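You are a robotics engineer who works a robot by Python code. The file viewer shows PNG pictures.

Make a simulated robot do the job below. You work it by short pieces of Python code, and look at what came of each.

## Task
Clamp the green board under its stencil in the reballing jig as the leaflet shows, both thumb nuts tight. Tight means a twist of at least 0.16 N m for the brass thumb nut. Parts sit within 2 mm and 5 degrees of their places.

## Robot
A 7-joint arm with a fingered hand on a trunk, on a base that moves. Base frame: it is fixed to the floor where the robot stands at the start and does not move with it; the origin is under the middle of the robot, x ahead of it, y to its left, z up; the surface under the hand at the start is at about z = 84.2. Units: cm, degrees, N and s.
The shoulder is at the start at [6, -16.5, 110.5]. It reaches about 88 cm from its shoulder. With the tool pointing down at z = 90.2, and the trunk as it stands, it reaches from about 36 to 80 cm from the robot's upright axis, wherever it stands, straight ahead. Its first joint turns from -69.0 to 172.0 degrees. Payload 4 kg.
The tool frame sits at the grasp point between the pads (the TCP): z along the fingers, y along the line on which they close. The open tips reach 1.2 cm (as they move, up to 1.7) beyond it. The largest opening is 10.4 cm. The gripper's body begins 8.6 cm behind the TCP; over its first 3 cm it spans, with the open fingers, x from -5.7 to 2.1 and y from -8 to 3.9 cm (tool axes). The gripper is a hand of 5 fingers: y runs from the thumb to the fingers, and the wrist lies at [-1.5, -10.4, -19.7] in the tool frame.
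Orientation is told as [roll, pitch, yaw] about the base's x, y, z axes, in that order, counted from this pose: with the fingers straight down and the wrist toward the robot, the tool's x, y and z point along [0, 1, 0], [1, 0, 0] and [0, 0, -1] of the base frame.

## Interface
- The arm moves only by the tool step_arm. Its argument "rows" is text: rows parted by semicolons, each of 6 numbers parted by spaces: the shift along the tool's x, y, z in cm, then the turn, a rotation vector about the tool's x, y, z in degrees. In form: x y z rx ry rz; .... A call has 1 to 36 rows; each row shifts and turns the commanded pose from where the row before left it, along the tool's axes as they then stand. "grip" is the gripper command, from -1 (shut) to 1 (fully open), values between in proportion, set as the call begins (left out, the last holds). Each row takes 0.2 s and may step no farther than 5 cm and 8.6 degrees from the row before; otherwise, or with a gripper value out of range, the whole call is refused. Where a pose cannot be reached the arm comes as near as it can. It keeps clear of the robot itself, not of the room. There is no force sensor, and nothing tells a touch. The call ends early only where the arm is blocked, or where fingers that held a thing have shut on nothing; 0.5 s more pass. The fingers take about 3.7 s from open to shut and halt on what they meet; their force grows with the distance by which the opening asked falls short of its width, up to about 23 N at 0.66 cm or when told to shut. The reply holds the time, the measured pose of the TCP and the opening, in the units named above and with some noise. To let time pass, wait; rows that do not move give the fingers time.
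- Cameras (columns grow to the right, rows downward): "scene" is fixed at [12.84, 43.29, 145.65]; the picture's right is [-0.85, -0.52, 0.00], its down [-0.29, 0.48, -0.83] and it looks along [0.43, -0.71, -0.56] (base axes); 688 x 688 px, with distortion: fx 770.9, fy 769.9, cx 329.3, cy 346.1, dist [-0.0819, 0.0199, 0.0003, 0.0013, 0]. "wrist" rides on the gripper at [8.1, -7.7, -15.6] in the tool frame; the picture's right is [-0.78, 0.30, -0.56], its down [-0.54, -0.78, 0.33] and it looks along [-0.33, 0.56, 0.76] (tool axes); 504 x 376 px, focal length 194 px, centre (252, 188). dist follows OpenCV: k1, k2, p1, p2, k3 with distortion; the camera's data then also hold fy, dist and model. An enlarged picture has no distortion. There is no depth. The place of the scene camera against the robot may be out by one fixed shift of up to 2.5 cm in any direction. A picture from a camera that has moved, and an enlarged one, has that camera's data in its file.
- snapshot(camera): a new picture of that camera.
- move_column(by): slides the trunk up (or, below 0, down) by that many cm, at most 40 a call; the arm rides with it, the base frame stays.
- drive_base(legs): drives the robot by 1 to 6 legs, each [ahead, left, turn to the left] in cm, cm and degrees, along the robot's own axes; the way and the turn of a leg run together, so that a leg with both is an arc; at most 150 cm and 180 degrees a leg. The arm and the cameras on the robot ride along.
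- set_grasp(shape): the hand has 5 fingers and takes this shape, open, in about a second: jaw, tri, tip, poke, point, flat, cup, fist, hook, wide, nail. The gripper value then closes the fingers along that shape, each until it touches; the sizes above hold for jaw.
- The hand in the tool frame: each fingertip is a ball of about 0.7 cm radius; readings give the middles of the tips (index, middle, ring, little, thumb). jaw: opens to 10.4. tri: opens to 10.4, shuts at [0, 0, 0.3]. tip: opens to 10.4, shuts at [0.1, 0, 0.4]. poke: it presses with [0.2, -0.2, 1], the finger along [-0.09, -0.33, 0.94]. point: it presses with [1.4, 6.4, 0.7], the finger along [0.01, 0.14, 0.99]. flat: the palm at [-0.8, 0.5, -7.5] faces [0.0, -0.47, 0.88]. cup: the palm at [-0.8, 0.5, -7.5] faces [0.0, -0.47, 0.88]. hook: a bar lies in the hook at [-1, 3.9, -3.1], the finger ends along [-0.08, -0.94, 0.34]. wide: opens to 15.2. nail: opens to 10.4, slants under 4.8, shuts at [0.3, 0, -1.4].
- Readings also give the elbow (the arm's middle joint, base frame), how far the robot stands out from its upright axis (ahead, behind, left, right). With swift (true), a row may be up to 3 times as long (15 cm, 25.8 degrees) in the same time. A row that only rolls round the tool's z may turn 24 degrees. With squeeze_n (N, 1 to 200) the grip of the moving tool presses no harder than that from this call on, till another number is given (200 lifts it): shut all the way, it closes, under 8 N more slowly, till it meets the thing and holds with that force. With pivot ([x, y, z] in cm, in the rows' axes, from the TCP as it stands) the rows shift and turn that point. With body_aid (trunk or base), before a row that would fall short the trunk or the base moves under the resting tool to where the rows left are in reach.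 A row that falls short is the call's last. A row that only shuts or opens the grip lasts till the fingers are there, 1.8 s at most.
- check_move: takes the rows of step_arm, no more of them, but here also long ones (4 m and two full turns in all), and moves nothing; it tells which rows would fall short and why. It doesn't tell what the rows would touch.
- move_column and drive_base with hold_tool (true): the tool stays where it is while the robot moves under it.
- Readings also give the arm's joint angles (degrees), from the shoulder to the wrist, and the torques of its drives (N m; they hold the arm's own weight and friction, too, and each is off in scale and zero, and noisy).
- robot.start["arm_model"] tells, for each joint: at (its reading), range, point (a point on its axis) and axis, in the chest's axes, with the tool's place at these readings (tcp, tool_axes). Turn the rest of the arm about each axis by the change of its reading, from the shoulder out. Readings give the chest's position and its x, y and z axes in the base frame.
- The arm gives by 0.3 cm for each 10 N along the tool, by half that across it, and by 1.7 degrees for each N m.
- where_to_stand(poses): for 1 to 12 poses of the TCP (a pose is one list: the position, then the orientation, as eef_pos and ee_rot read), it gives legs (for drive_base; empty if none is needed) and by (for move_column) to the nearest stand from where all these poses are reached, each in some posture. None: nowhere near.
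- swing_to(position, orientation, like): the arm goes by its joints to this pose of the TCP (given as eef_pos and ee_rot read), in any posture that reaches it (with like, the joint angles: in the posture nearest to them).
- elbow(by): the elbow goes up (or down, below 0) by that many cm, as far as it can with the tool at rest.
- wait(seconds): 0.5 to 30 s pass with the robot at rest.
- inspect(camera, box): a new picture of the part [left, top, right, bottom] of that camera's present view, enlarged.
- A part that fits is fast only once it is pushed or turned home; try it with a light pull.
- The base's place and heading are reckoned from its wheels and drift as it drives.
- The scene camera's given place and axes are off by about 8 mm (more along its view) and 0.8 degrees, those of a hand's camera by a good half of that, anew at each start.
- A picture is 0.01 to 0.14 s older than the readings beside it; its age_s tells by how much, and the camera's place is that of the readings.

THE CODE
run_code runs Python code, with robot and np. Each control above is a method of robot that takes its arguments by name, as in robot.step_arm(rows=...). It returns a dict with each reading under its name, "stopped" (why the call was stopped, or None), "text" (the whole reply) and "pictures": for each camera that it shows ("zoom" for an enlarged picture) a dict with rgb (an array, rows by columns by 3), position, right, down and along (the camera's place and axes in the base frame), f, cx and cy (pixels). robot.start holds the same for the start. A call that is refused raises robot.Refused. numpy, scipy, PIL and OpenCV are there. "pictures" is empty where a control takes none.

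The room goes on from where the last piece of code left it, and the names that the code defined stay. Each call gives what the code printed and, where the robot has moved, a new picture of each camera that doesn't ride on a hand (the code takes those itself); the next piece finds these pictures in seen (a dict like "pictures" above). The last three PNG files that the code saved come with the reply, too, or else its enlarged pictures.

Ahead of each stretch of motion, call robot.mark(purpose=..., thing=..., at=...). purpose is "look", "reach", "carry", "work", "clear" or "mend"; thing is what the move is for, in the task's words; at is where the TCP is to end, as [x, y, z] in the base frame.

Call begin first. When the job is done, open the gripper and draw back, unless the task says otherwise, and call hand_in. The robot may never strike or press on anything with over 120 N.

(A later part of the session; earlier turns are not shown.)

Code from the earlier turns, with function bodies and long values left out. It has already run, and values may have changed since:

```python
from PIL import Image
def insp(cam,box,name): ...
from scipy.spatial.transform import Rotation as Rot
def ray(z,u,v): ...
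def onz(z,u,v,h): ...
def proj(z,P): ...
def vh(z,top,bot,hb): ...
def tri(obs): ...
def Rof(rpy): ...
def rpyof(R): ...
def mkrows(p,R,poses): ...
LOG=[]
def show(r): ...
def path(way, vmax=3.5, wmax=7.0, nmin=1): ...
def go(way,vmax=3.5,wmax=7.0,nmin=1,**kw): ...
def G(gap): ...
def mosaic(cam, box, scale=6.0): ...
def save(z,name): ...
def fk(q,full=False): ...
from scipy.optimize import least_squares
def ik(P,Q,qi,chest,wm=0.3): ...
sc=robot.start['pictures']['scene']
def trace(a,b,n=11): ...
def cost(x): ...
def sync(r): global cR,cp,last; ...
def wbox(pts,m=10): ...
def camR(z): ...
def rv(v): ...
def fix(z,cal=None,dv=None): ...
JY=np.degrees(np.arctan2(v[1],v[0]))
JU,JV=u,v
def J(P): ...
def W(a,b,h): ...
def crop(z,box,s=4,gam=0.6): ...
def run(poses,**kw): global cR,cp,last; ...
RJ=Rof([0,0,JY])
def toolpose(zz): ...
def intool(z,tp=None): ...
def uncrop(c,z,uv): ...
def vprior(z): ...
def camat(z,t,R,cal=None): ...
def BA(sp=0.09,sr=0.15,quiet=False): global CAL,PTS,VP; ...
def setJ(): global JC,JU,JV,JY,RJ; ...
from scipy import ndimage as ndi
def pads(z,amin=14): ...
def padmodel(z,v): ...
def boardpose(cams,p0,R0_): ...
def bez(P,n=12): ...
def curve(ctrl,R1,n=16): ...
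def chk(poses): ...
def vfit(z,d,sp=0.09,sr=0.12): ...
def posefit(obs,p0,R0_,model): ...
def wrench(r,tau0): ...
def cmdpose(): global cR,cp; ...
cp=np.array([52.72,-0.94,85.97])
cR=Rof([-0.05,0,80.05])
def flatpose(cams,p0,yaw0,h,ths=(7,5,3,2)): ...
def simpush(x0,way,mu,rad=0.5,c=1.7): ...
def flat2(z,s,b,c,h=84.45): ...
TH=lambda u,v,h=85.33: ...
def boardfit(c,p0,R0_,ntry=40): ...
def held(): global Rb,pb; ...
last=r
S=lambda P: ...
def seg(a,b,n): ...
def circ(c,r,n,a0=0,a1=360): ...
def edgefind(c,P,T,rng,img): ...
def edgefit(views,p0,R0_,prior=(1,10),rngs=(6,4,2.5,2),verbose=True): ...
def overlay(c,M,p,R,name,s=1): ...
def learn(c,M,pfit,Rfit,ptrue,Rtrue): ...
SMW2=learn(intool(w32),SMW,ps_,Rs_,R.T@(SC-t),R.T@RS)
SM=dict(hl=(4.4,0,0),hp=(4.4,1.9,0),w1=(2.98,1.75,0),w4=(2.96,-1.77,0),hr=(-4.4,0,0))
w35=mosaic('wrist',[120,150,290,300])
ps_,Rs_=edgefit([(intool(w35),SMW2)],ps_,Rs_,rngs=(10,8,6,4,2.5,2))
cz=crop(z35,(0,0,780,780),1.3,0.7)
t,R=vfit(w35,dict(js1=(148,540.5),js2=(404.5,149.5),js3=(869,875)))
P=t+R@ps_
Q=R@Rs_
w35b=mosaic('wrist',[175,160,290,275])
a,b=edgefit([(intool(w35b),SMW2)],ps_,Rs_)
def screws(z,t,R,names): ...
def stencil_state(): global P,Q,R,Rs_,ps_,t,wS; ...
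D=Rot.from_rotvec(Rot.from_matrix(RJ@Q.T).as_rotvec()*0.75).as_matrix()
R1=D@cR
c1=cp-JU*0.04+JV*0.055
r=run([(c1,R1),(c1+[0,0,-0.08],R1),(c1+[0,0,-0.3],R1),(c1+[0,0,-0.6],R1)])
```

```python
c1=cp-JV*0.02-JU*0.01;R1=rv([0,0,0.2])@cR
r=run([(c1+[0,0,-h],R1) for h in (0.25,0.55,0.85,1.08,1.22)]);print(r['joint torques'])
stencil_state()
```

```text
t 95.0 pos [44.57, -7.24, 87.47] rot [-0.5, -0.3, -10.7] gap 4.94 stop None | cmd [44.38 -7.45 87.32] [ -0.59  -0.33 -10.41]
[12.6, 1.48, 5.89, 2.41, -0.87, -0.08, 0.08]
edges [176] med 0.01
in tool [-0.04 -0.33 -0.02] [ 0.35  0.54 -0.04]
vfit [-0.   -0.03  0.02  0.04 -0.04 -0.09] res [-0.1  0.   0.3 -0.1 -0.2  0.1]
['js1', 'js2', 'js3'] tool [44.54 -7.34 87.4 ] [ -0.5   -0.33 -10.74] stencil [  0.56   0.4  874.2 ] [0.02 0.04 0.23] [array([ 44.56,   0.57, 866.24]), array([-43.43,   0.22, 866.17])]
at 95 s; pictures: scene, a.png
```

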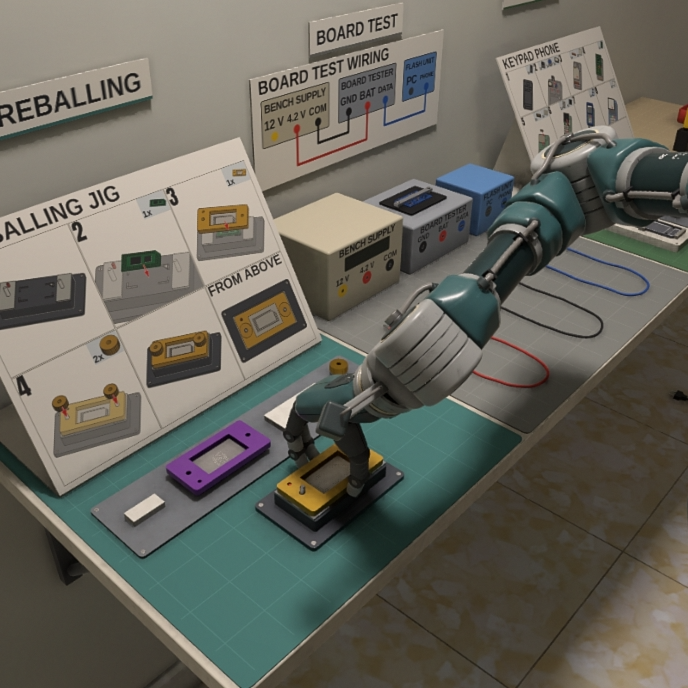

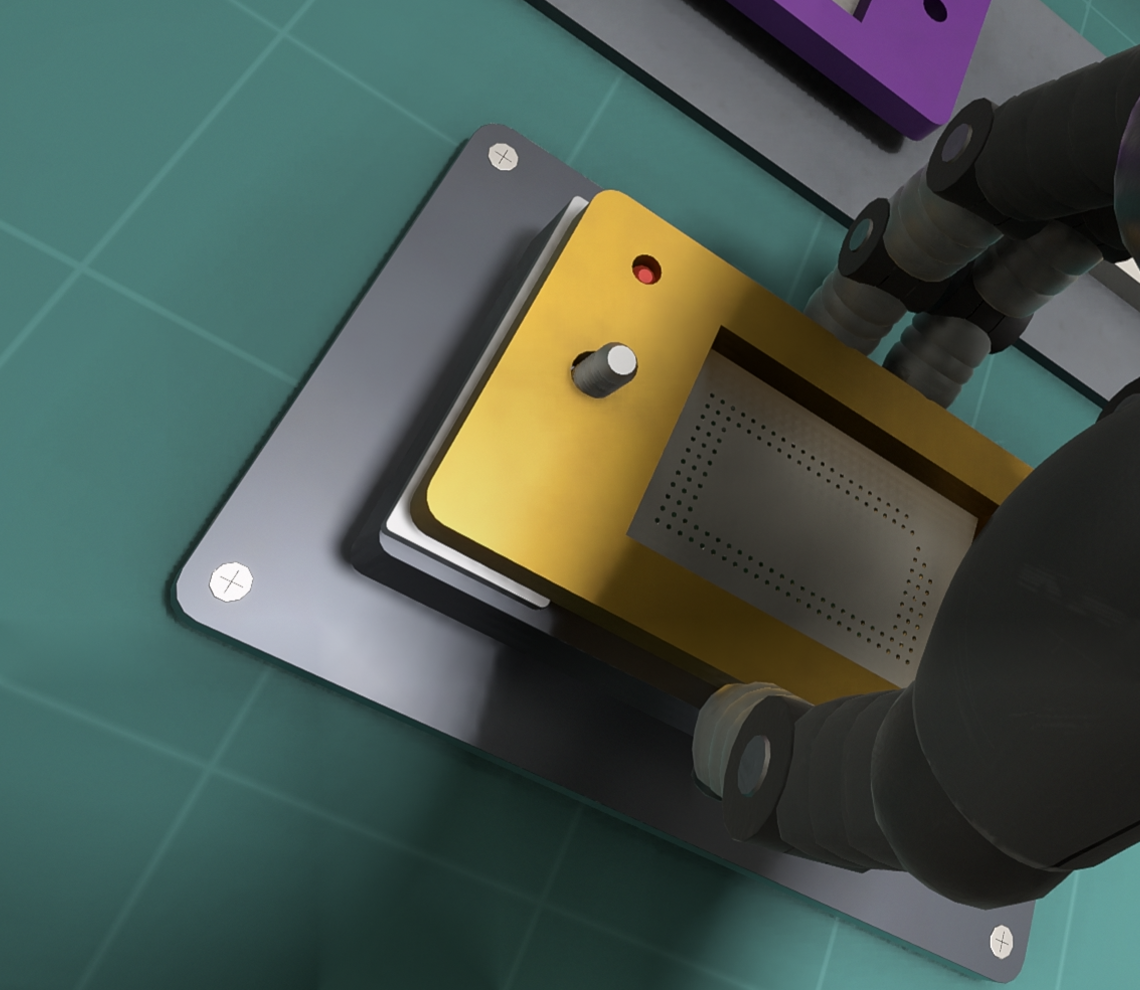

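```python
robot.mark(purpose='clear',thing='stencil (yellow frame)',at=(cp+[0,0,2.4]).tolist())
c0=cp.copy()
r=run([(c0,cR),(c0+[0,0,0.4],cR),(c0+[0,0,1.3],cR),(c0+[0.1,-0.2,2.4],cR)],grip=G(6.8))
N1,N2=PTS['n1'].copy(),PTS['n2'].copy()
RN=Rof([0,0,JY+90]);g=N1.copy();g[2]=85.8
robot.mark(purpose='reach',thing='brass thumb nut',at=g.tolist())
ps=path(curve([cp+[1,-3,2.5],g+[-0.5,1.5,7],g+[0,0,5],g+[0,0,1.6]],RN),vmax=2.5,wmax=7.5)
print(np.array([np.r_[J(p),rpyof(Q_)[2]] for p,Q_ in ps]))
if chk(ps+[(g,RN)]):
    r=run(ps,grip=G(3.8));print(r['fingertips'],r['joint angles'],r['joint torques'])
w36=mosaic('wrist',[150,170,300,340]);save(w36,'a.png')
z36=mosaic('scene',[305,320,416,431]);cz=crop(z36,(50,50,600,550),1.8,0.7);save(cz,'b.png')
z36J=mosaic('scene',[266,422,394,545]);save(z36J,'c.png')
```

```text
t 97.1 pos [44.54, -7.59, 89.86] rot [-0.5, -0.3, -10.7] gap 6.71 stop None | cmd [44.48 -7.65 89.72] [ -0.59  -0.33 -10.41]
[[ -0.63   0.61  89.99  -7.82]
 [ -1.22   0.94  90.34  -4.32]
 [ -2.19   1.49  90.72   0.04]
 [ -3.52   2.26  91.09   5.19]
 [ -5.16   3.21  91.41  10.95]
 [ -6.98   4.27  91.64  17.08]
 [ -8.94   5.41  91.75  23.65]
 [-10.91   6.56  91.7   30.71]
 [-12.68   7.6   91.5   37.85]
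 [-14.17   8.46  91.16  44.9 ]
 [-15.3    9.12  90.68  51.7 ]
 [-16.06   9.56  90.1   58.09]
 [-16.54   9.84  89.48  63.92]
 [-16.81   9.99  88.86  69.07]
 [-16.93  10.06  88.28  73.43]
 [-16.96  10.08  87.78  76.93]
 [-16.98  10.09  87.4   79.52]]
every row is in reach
t 100.9 pos [50.98, -25.74, 87.54] rot [0.0, -0.2, 79.4] gap 3.81 stop None | cmd [ 50.99 -25.9   87.4 ] [ 0.    0.   79.52]
[[0.93, 2.59, 0.48], [-0.87, 2.56, 0.4], [-2.49, -0.67, -5.49], [-3.59, -0.82, -6.1], [-0.03, -2.73, 0.29]] [75.2, 63.3, -98.8, 85.2, 124.2, -51.7, -76.6] [13.16, 3.1, 7.29, 0.3, 0.58, 0.03, 0.1]
at 101 s; pictures: scene, a.png, b.png, c.png
```

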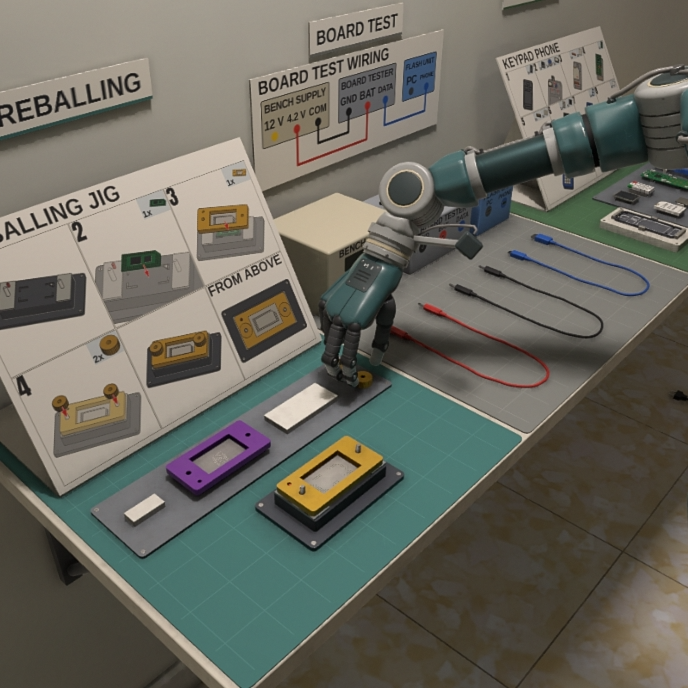

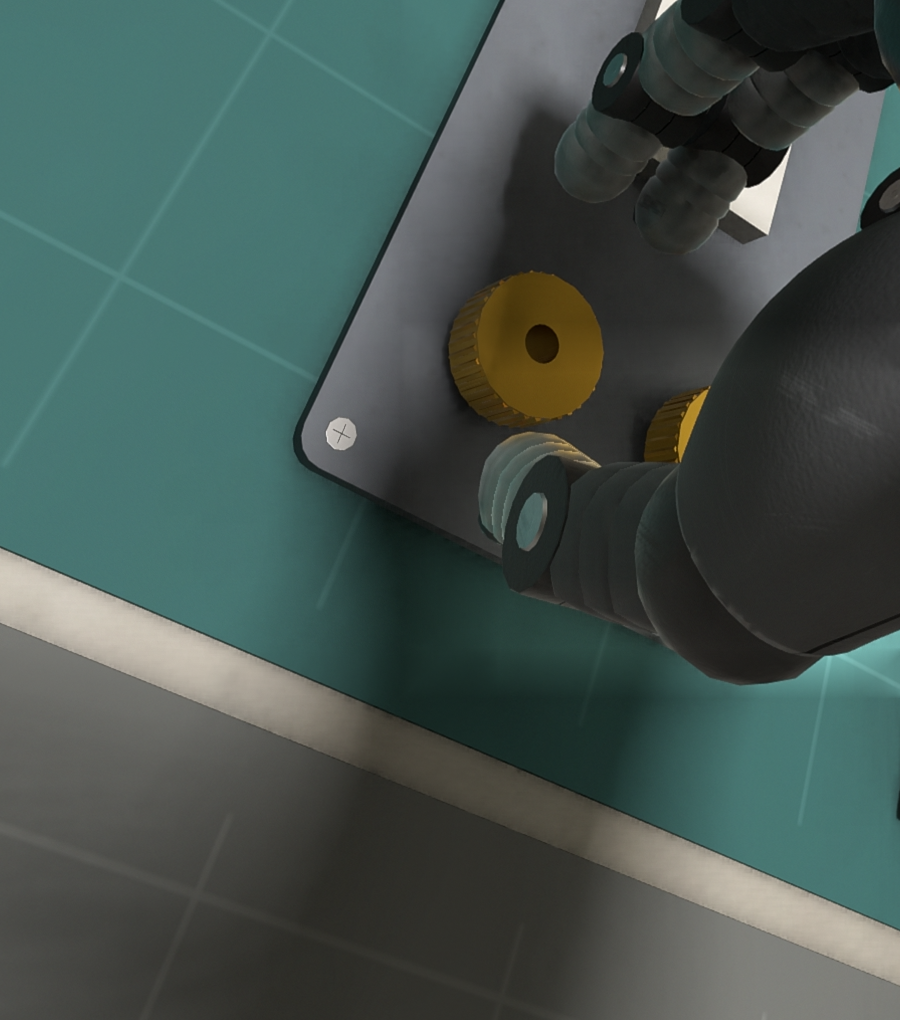

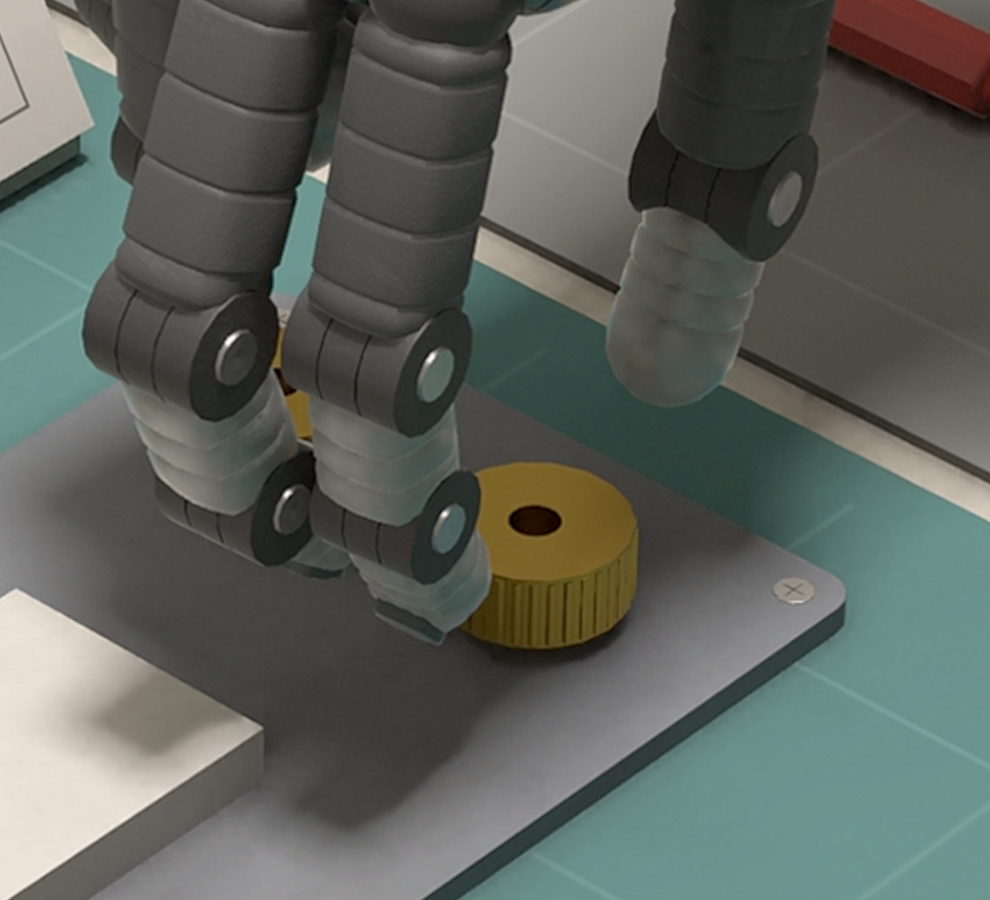

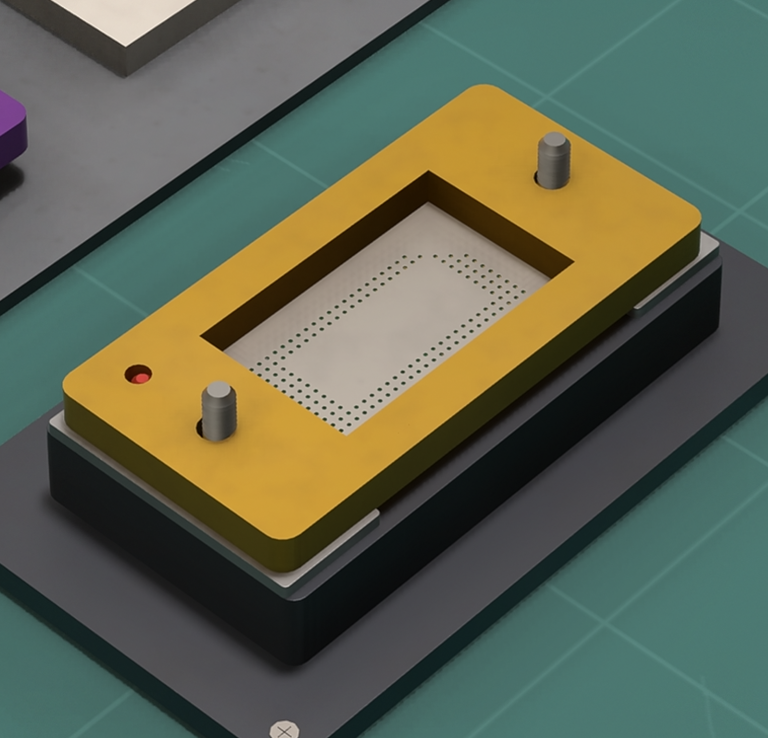

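```python
t,R=vfit(w36,dict(ts3=(341,433.5),n1=(542,343)))
print(t,rpyof(R),'nut in tool',R.T@(N1-t),'riser',J(onz(fix(cz),263,728,85.41)))
c=camat(w36,t,R);print([np.linalg.norm(onz(c,*uv,N1[2])-N1) for uv in [(478,340),(604,350),(535,270),(548,420),(525,343),(559,345)]])
off=t-cp
g=N1-RN@np.array([0,0.0,0])-off*0.8;g[2]=85.84-off[2]*0.8
r=go([(g,RN)],vmax=0.8)
w37=mosaic('wrist',[195,185,290,275]);save(crop(w37,(0,0,570,540),1.6,0.7),'a.png')
r=run([(cp,cR)]*2,grip=-1,squeeze_n=6);print(r['fingertips'],r['joint torques'])
w38=mosaic('wrist',[195,185,290,275]);cw=crop(w38,(0,0,570,540),1.6,0.7);save(cw,'b.png')
z38=mosaic('scene',[305,320,416,431]);cz=crop(z38,(150,150,550,500),2.4,0.7);save(cz,'c.png')
```

```text
vfit [ 0.04 -0.01  0.   -0.   -0.    0.01] res [ 0.1  0.1 -0.1 -0.1]
[ 51.09 -25.81  87.52] [-0.09 -0.26 79.41] nut in tool [ 0.08 -0.12  1.59] riser [-12.26  10.2   85.41]
[np.float64(1.1783565935623461), np.float64(1.2202933616840526), np.float64(1.2198863167568288), np.float64(1.2344313814520058), np.float64(0.32089287209510203), np.float64(0.3276822071518238)]
t 101.7 pos [50.94, -25.88, 85.72] rot [0.1, -0.2, 79.4] gap 3.81 stop None | cmd [ 50.91 -25.98  85.74] [ 0.    0.   79.52]
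t 103.4 pos [50.97, -25.91, 85.73] rot [0.0, -0.2, 79.4] gap 1.53 stop None | cmd [ 50.91 -25.98  85.74] [ 0.    0.   79.52]
[[0.93, 1.26, 0.39], [-0.92, 1.45, 0.43], [-2.51, -0.71, -5.87], [-3.54, -0.82, -6.5], [-0.04, -1.79, 0.31]] [13.36, 3.63, 6.63, 0.57, 0.46, 0.05, 0.12]
at 103 s; pictures: scene, a.png, b.png, c.png
```

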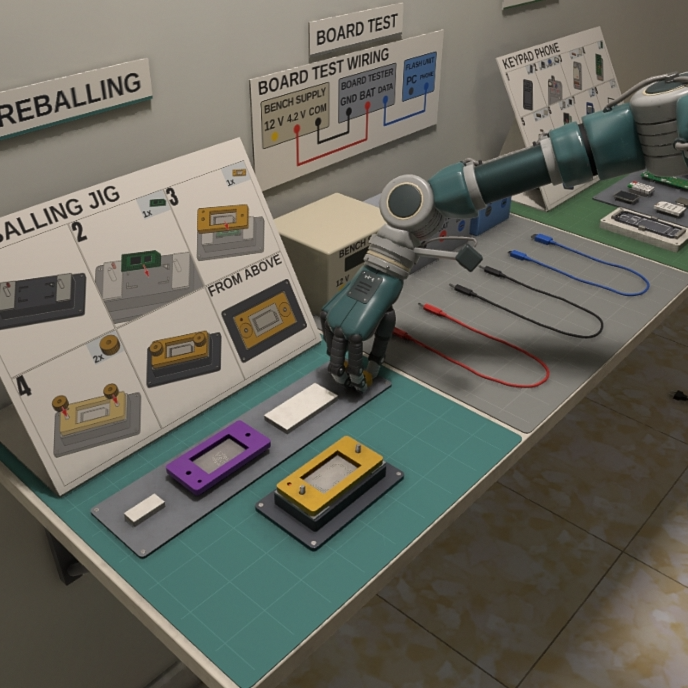

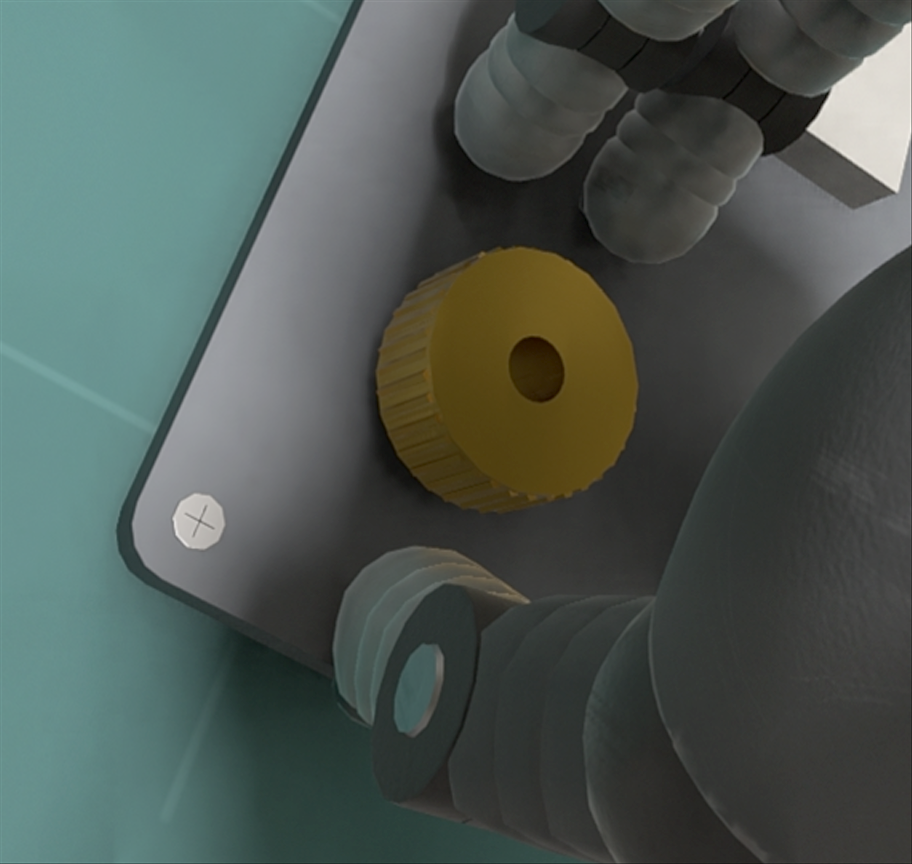

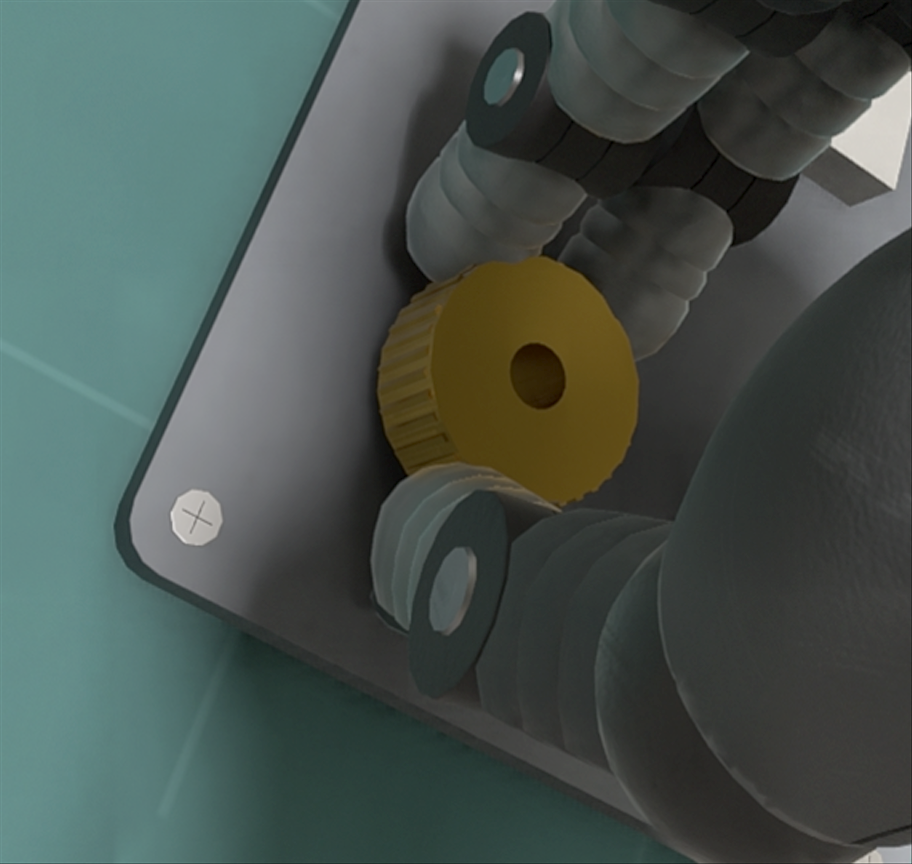

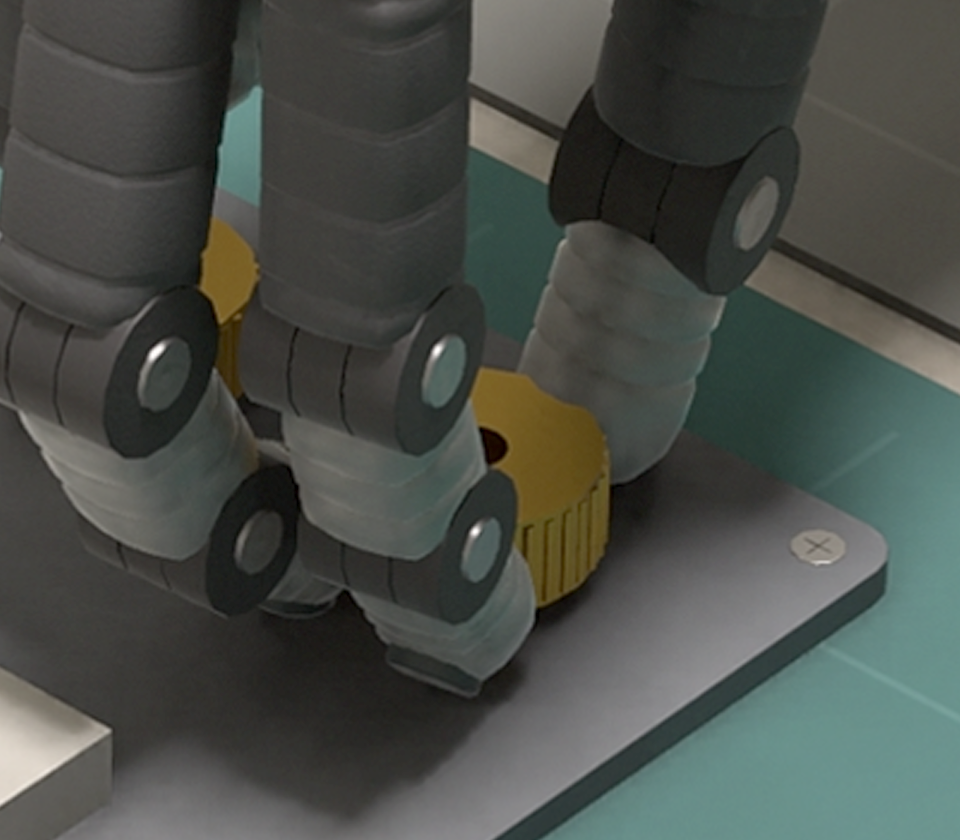

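```python
c37=crop(w37,(0,0,570,540),1.6,0.7)
t,R=vfit(c37,dict(ts3=(199,521),n1=(536.5,368.5)));pn=R.T@(N1-t);Rn=R.T@RN;print(pn,Rot.from_matrix(Rn).as_rotvec(degrees=True))
NM=circ((0,0,0),0.32,28)+circ((0,0,0),1.22,50,70,235)+circ((0,0,1.03),1.23,24,-25,35)
a,b=edgefit([(intool(w37),NM)],pn,Rn,prior=(0.002,0.05));overlay(intool(c37),NM,a,b,'c.png')
NM2=learn(intool(w37),NM,a,b,pn,Rn);Pm=np.array([m[0] for m in NM2]);print(np.round(np.linalg.norm(Pm[:,:2],axis=1),2))
pn,Rn=edgefit([(intool(w38),NM2)],pn,Rn,prior=(0.1,2),rngs=(8,6,4,2.5,2));print(pn,Rot.from_matrix(Rn).as_rotvec(degrees=True))
SL,SR=PTS['studL'].copy(),PTS['studR'].copy()
robot.mark(purpose='carry',thing='brass thumb nut',at=[float(SL[0]),float(SL[1]),89.3])
g=SL+[0,0,1.65]-RN@pn+[-0.03,-0.08,-0.04]
ps=path(curve([cp+[0,0,7],g+[2,-8,4],g+[0,-0.5,3],g],RN),vmax=2.6)
print(np.array([J(p) for p,Q_ in ps]))
if chk(ps):
    r=run(ps);print(r['fingertips'],r['joint angles'],r['joint torques'])
w39=mosaic('wrist',[150,150,300,350]);save(w39,'a.png')
pn,Rn=edgefit([(intool(w39),NM2)],pn,Rn,prior=(0.1,2),rngs=(8,6,4,2.5,2));print(pn,Rot.from_matrix(Rn).as_rotvec(degrees=True))
z39=mosaic('scene',[245,425,356,536]);cz=crop(z39,(100,100,550,550),2.2,0.7);save(cz,'b.png')
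```

```text
vfit [ 0.07 -0.01  0.08 -0.01 -0.01  0.02] res [-0.   0.1  0.1 -0.2]
[-0.03 -0.   -0.09] [ 0.19 -0.   -0.09]
edges [102] med 0.53
[0.32 0.32 0.32 0.32 0.32 0.32 0.32 0.32 0.32 0.31 0.32 0.32 0.32 0.32 0.32 0.32 0.32 0.32 0.32 0.32 0.33 0.33 0.33 0.32 0.32 0.32 0.32 0.33 1.19 1.19 1.2
 1.2  1.2  1.2  1.2  1.19 1.2  1.21 1.2  1.19 1.2  1.19 1.19 1.2  1.19 1.19 1.19 1.19 1.2  1.2  1.19 1.19 1.19 1.19 1.2  1.2  1.19 1.19 1.2  1.2  1.2  1.21
 1.19 1.19 1.21 1.2  1.21 1.22 1.2  1.19 1.22 1.21 1.21 1.23 1.2  1.2  1.24 1.2  1.2  1.2  1.2  1.2  1.2  1.27 1.2  1.19 1.19 1.2  1.2  1.2  1.19 1.19 1.21
 1.2  1.19 1.2  1.22 1.21 1.21 1.19 1.23 1.23]
edges [102] med 0.41
[-0.08 -0.05 -0.07] [ 0.71 -0.12 -0.11]
[[-16.9    9.95  86.64]
 [-16.49   9.75  87.8 ]
 [-15.59   9.31  89.02]
 [-14.21   8.65  90.12]
 [-12.47   7.81  91.01]
 [-10.48   6.86  91.7 ]
 [ -8.34   5.84  92.2 ]
 [ -6.14   4.79  92.52]
 [ -3.96   3.74  92.66]
 [ -1.87   2.75  92.63]
 [  0.05   1.85  92.44]
 [  1.72   1.06  92.05]
 [  3.07   0.44  91.48]
 [  3.99   0.04  90.72]
 [  4.36  -0.1   89.91]]
every row is in reach
t 106.8 pos [44.98, -2.98, 89.94] rot [0.1, -0.1, 79.4] gap 1.37 stop None | cmd [44.85 -3.06 89.91] [ 0.    0.   79.52]
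[[0.95, 1.34, 0.45], [-0.82, 1.4, 0.46], [-2.53, -0.5, -6.44], [-3.72, -0.55, -6.89], [0.14, -1.79, 0.26]] [84.8, 46.5, -109.8, 110.4, 91.2, -33.6, -21.4] [14.18, 0.24, 7.3, 0.87, 0.03, 0.72, 0.15]
edges [101] med 0.25
[-0.06 -0.01  0.05] [ 0.03 -0.84 -0.1 ]
at 107 s; pictures: scene, c.png, a.png, b.png
```

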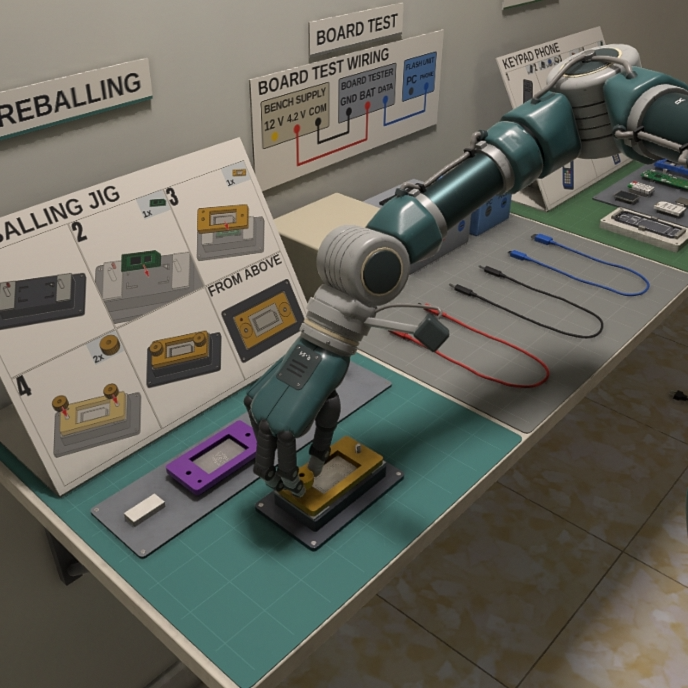

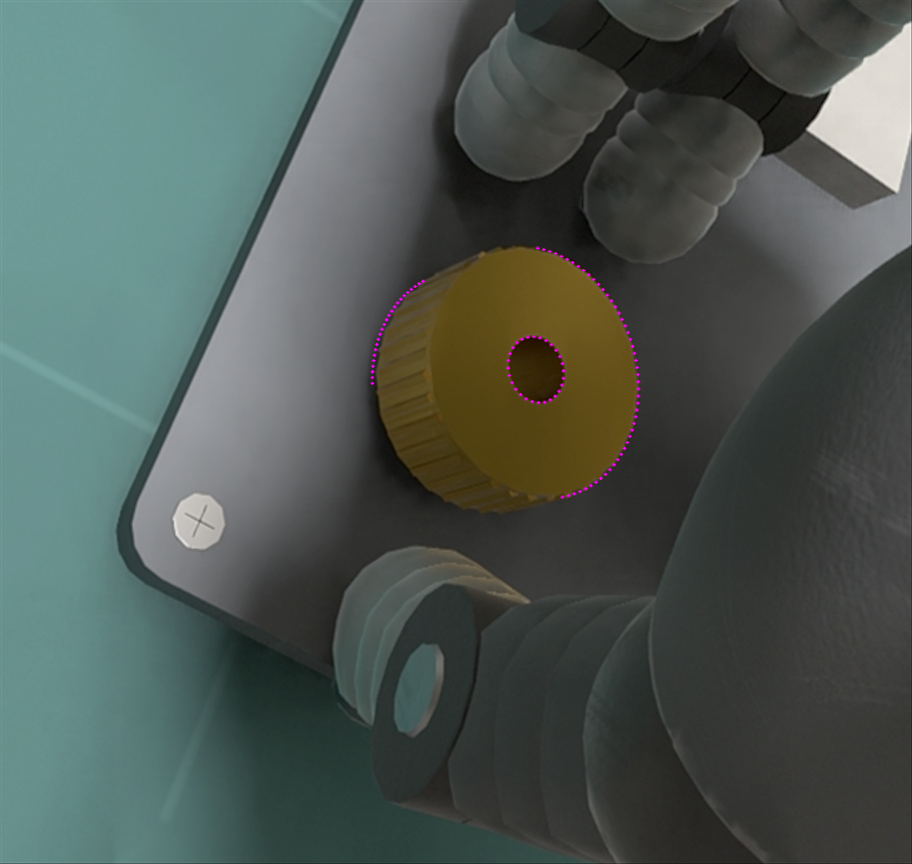

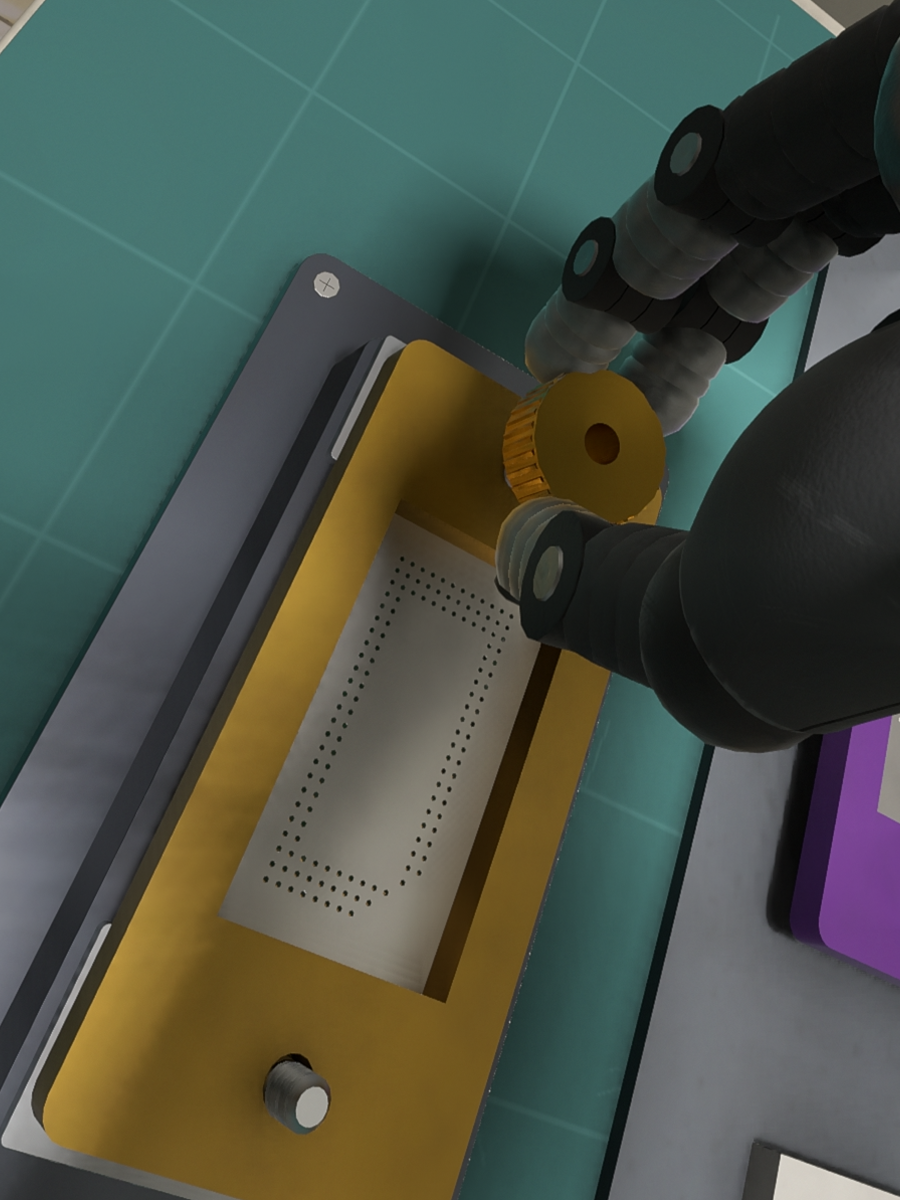

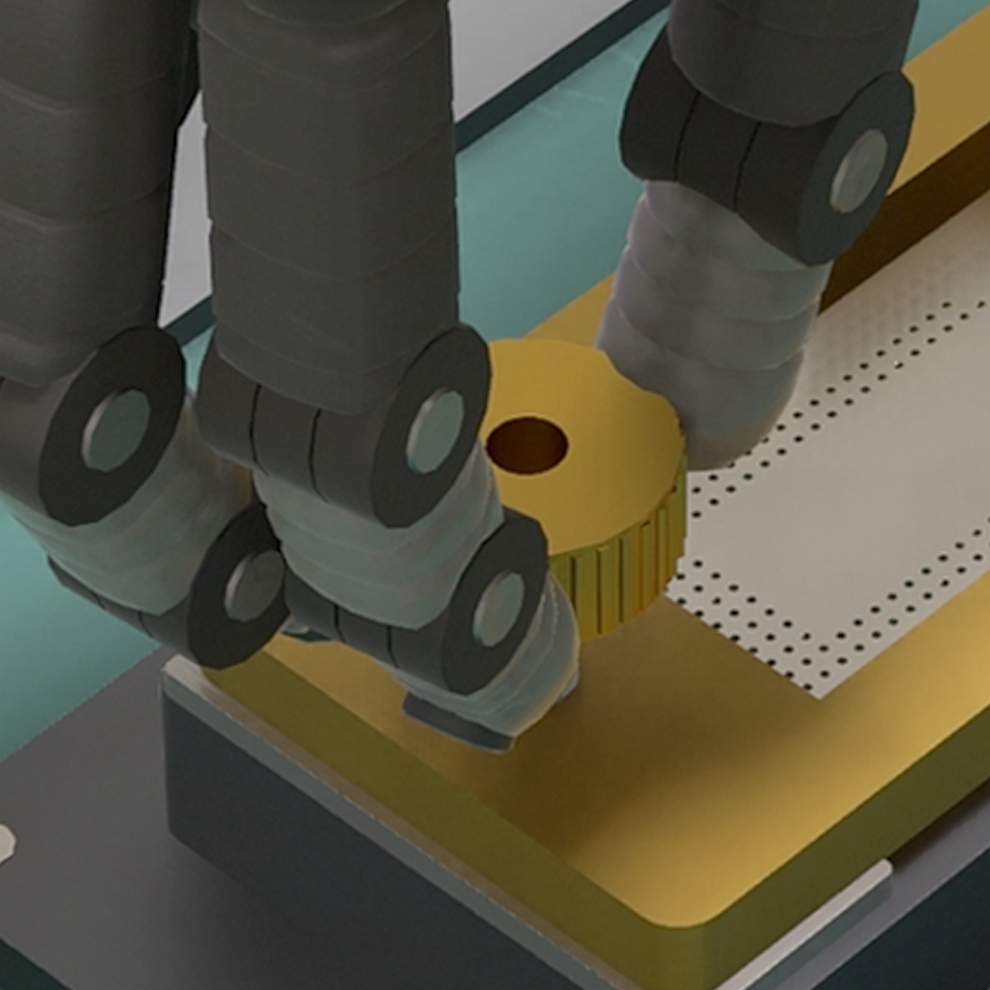

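```python
sJ=fix(z36J)
PTS['k1']=onz(sJ,200,336,87.42);PTS['k2']=onz(sJ,429,170,87.42);PTS['k3']=onz(sJ,575,262,87.42);PTS['k4']=onz(sJ,346,436,87.42);print([J(PTS[k]) for k in('k1','k2','k3','k4')])
t,R=vfit(w39,dict(js1=(327,284.5),studR=(311,1107),k3=(219,915),k2=(446,1002)))
Pn,e=tri([(camat(w39,t,R),(602,443)),(fix(cz),(527,445))]);print('tool',t,rpyof(R),'nut',J(Pn)*10,e,'in tool',R.T@(Pn-t),J(t+R@pn)*10)
```

```text
[array([ 2.99,  1.85, 87.42]), array([-3.01,  1.82, 87.42]), array([-2.97, -1.78, 87.42]), array([ 3.03, -1.73, 87.42])]
vfit [-0.04  0.03 -0.    0.01  0.08 -0.11] res [ 0.6 -1.   2.5 -3.5 -1.9  1.6 -1.3  3. ]
tool [44.99 -2.95 89.93] [ 0.03 -0.16 79.26] nut [ 44.32   0.31 899.85] [0.0, 0.0] in tool [-0.01 -0.06 -0.05] [ 44.82   0.85 898.84]
at 107 s; pictures: none, as the robot has not moved
```

```python
def hole(c,P0,rad=0.32,search=16):
    img=c['rgb'].astype(np.float32);M=circ(P0,rad,36);P=np.array([m[0] for m in M]);T=np.array([m[1] for m in M])
    g=np.log(img[...,0]+img[...,1]-img[...,2].clip(0,None)*1.0+20).clip(0);pi=proj(c,P0+(P-P0)*0.85);po=proj(c,P0+(P-P0)*1.15);D=np.mgrid[-search:search+1,-search:search+1].reshape(2,-1).T
    sc=[np.median(ndi.map_coordinates(g,(po+d)[:,::-1].T,order=1)-ndi.map_coordinates(g,(pi+d)[:,::-1].T,order=1)) for d in D];d=D[np.argmax(sc)].astype(float)
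    for _ in range(2):
        c2=dict(c);c2['cx']+=d[0];c2['cy']+=d[1];q,nn,ok=edgefind(c2,P,T,2.5,img);e=((q-proj(c2,P))*nn).sum(1)
        if ok.sum()<6: return proj(c,P0)+d,0
        d=d+least_squares(lambda x:(nn@x-e)[ok],np.zeros(2),loss='soft_l1',f_scale=0.3).x
    return proj(c,P0)+d,max(sc)
def sbox(P,half=57):
    u,v=proj(fix(dict(sc,cam='scene')),P);return [int(u-half),int(v-half),int(u+half+1),int(v+half+1)]
def szoom(P):
    z=robot.inspect(camera='scene',box=sbox(P))['pictures']['zoom'];z['cam']='scene';return z
def around(z,c,P,h,s):
    u,v=proj(c,P);return crop(z,(u-h,v-h,int(u-h)+2*h,int(v-h)+2*h),s,0.7)
def nutstate(S_,hz,box=[150,150,300,350]):
    global wN,zNn,t,R,Pn
    wN=mosaic('wrist',box);zNn=szoom(S_);P0=np.r_[S_[:2],hz]
    d=screws(wN,*vprior(wN),['js1','js2','js3','js4','ts1','ts2','ts3','ts4']);t,R=vfit(wN,d) if d else vprior(wN)
    cw_=camat(wN,t,R);cs_=fix(zNn);a,qa=hole(cw_,P0);b,qb=hole(cs_,P0)
    Pn,e=tri([(cw_,a),(cs_,b)]);print(list(d),'q %.2f %.2f'%(qa,qb),'tool',J(t)*10,rpyof(R),'nut',J(Pn)*10,e,'in tool',R.T@(Pn-t),'scene-only h',vh(cs_,b,proj(cs_,S_),S_[2])[1]+S_[2])
    Image.fromarray(np.hstack([around(wN,cw_,Pn,150,2)['rgb'],around(zNn,cs_,Pn,150,2)['rgb']])).save('a.png')
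c1=cp-JU*0.035-JV*0.035
r=run([(c1+[0,0,-h],cR) for h in (0.08,0.25,0.45,0.62)]);print(r['joint torques'],r['fingertips'])
nutstate(SL,89.4)
```

```text
t 107.8 pos [44.94, -2.96, 89.44] rot [0.0, -0.1, 79.4] gap 1.37 stop None | cmd [44.8  -3.08 89.29] [ 0.    0.   79.52]
[14.54, 1.15, 7.07, 1.36, 0.01, 0.71, 0.15] [[0.95, 1.34, 0.45], [-0.82, 1.4, 0.46], [-2.53, -0.5, -6.44], [-3.72, -0.55, -6.89], [-0.06, -1.78, 0.3]]
vfit [ 0.03 -0.04 -0.01 -0.01 -0.    0.  ] res [0.  0.1]
['js1'] q 0.77 1.97 tool [ 44.05  -0.21 893.75] [-0.06 -0.13 79.38] nut [ 43.59   0.02 893.89] [0.01, 0.01] in tool [-0.02 -0.05 -0.01] scene-only h 89.41089990230464
at 108 s; pictures: scene, a.png
```

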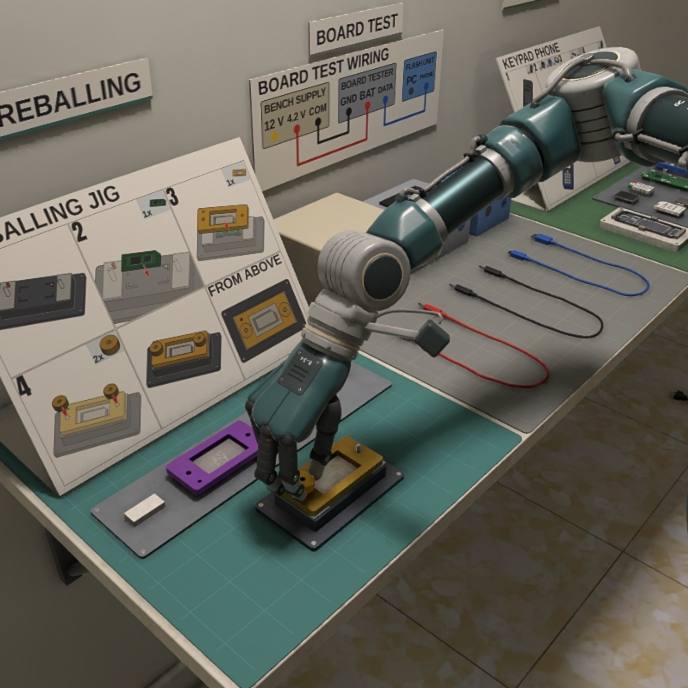

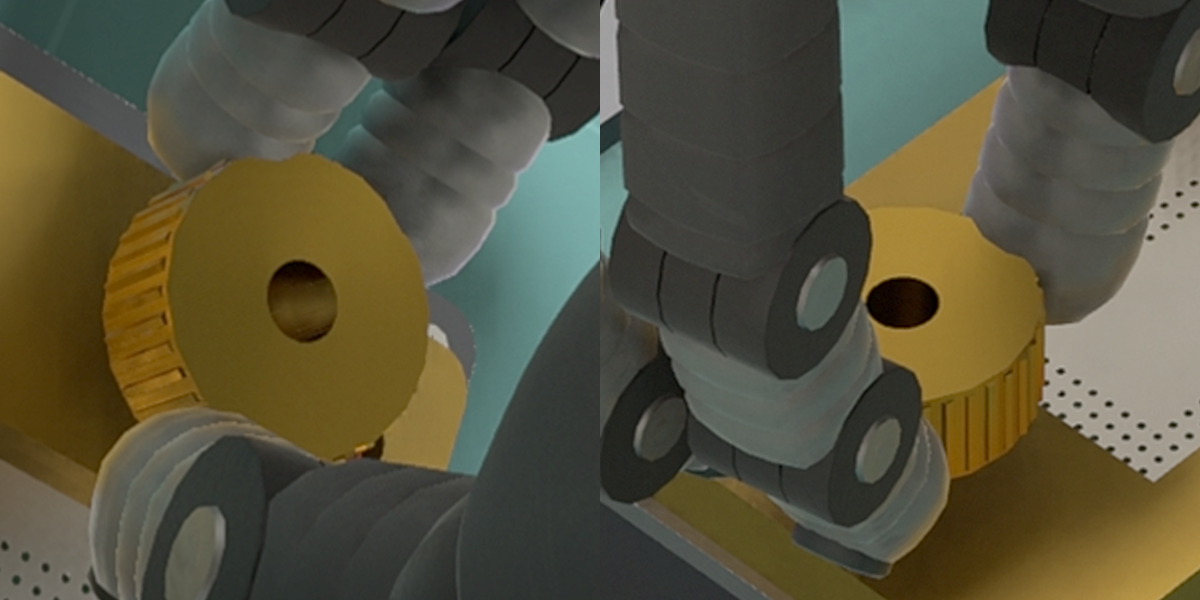

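```python
c1=cp+JU*0.02
r=run([(c1+[0,0,-h],cR) for h in (0.15,0.3)]);print(r['joint torques'],r['fingertips'])
nutstate(SL,89.2)
print(robot.check_move(rows='; '.join(['0 0 0 0 0 15']*12))['text'])
print([l for l in r['text'].split('\n') if 'allow' in l])
```

```text
t 109.3 pos [44.82, -2.93, 89.04] rot [0.0, -0.2, 79.4] gap 1.39 stop None | cmd [44.81 -3.06 88.99] [ 0.    0.   79.52]
[13.14, 1.42, 5.85, 0.51, -0.01, 0.1, 0.03] [[0.95, 1.34, 0.45], [-0.88, 1.36, 0.3], [-2.53, -0.5, -6.44], [-3.72, -0.55, -6.89], [-0.06, -1.78, 0.3]]
vfit [ 0.05  0.02 -0.02  0.01  0.04 -0.08] res [ 0.4 -0.3 -0.4  0.3]
['js1', 'js2'] q 0.93 1.52 tool [ 44.58  -0.37 889.7 ] [-0.07 -0.21 79.36] nut [ 43.99  -0.27 891.79] [0.01, 0.01] in tool [-0.01 -0.06 -0.21] scene-only h 89.17398714997731
would fall short: row 12 (row 12: joint 6, 7 at its end (1 is at the shoulder); short by 0.2 cm and 12.0 degrees; another posture of the arm reaches the last pose; with body_aid the robot looks for a place from which the rows are in reach)
fingertips at the last pose, as now bent (base frame): [[45.5, -4.4, 88.5], [43.7, -4.2, 88.6], [42.5, -2.0, 95.4], [41.3, -1.7, 95.9], [45.2, -1.2, 88.7]]
["joints allow a turn about the tool's z of: [0.0, -170.0]"]
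at 109 s; pictures: scene, a.png
```

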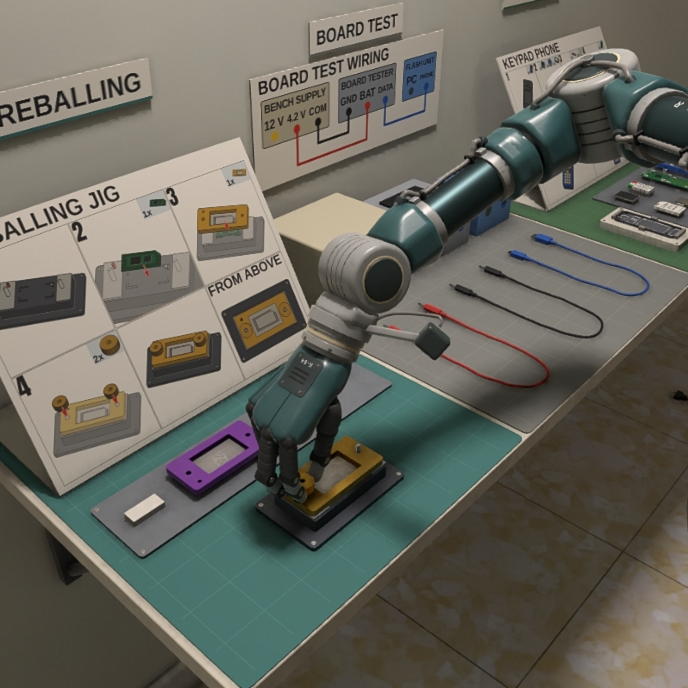

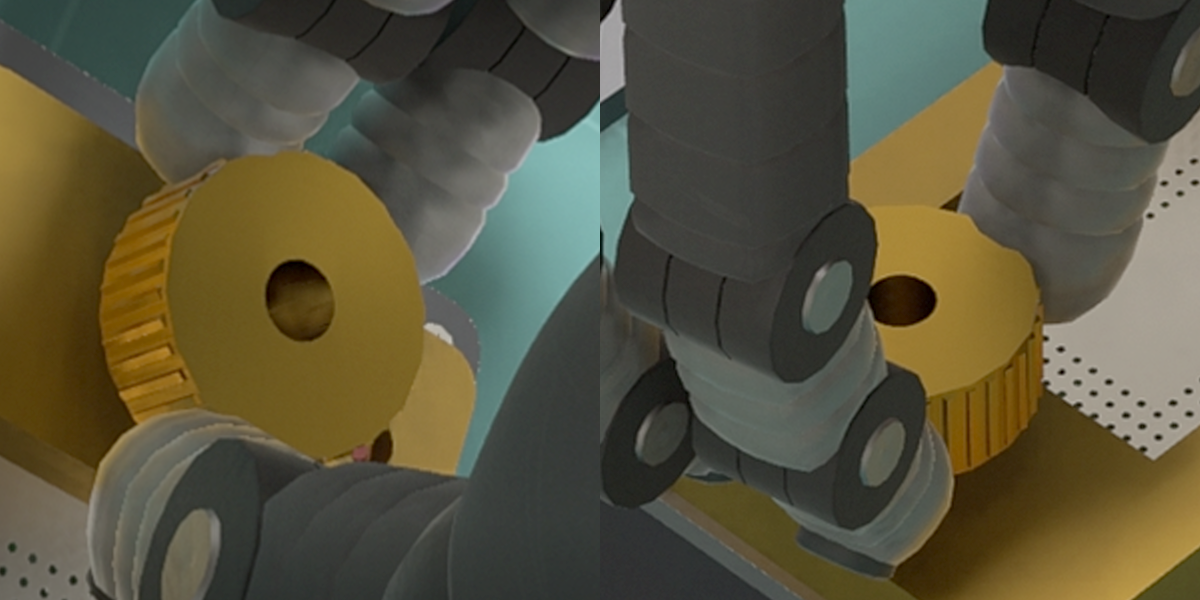

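```python
PIV=np.array([-0.01,-0.06,0])
def at(axis,yaw,h): Q_=Rof([0,0,yaw]);return (np.r_[axis[:2],h]-Q_@PIV,Q_)
def turn(axis,y0,y1,h0,h1,wmax=14):
    n=max(2,int(np.ceil(abs(y1-y0)/wmax))+2);w=np.ones(n)
    if n>=5: w[0]=w[-1]=0.33;w[1]=w[-2]=0.7
    s=np.cumsum(w)/w.sum();return [at(axis,y0+(y1-y0)*k,h0+(h1-h0)*k) for k in s]
def runp(poses,**kw):
    # rows about the nut's axis (pivot)
    global cp,cR,last
    rows=mkrows(cp+cR@PIV,cR,[(p+Q_@PIV,Q_) for p,Q_ in poses]).replace('-0.0000','0').replace('0.0000','0') if False else mkrows(cp+cR@PIV,cR,[(p+Q_@PIV,Q_) for p,Q_ in poses])
    r=robot.step_arm(rows=rows,pivot=PIV.tolist(),**kw)
    cp,cR=np.array(poses[-1][0],float),poses[-1][1];last=r;LOG.append((cp.copy(),cR.copy(),{k:v for k,v in r.items() if k!='pictures'}));show(r)
    if r['stopped'] or 'out of reach' in r['text']: print(r['text'])
    return r
AX_L=cp+cR@PIV-JU*0.02+JV*0.02;y0=rpyof(cR)[2]
robot.mark(purpose='work',thing='brass thumb nut',at=cp.tolist())
try:
    r=runp([at(AX_L,y0-2,cp[2]+0.03)]+turn(AX_L,y0-2,-55,cp[2]+0.03,cp[2]+0.03,11));print(r['joint angles'],r['joint torques'],r['fingertips'])
    nutstate(SL,89.15)
except robot.Refused as e: print(e)
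```

```text
t 113.0 pos [44.8, -3.17, 88.98] rot [0.3, -0.1, -55.4] gap 1.56 stop None | cmd [44.87 -3.19 89.02] [  0.   0. -55.]
[68.0, 21.6, -94.8, 110.6, 43.9, -115.8, 142.0] [13.9, 0.44, 5.3, 1.84, 0.12, -1.33, -0.04] [[0.95, 1.33, 0.45], [-0.88, 1.36, 0.3], [-2.47, -0.52, -6.36], [-3.72, -0.55, -6.89], [0.1, -1.75, 0.33]]
vfit [ 0.11  0.07  0.05  0.02 -0.    0.03] res [ 0.2  0.1 -0.3 -0.2]
['js1', 'js2'] q 0.93 0.00 tool [ 42.98   0.12 890.06] [  0.3   -0.07 -55.32] nut [ 47.56  -0.04 896.95] [0.03, 0.03] in tool [ 0.32 -0.33 -0.69] scene-only h 89.4935267232924
at 113 s; pictures: scene, a.png
```

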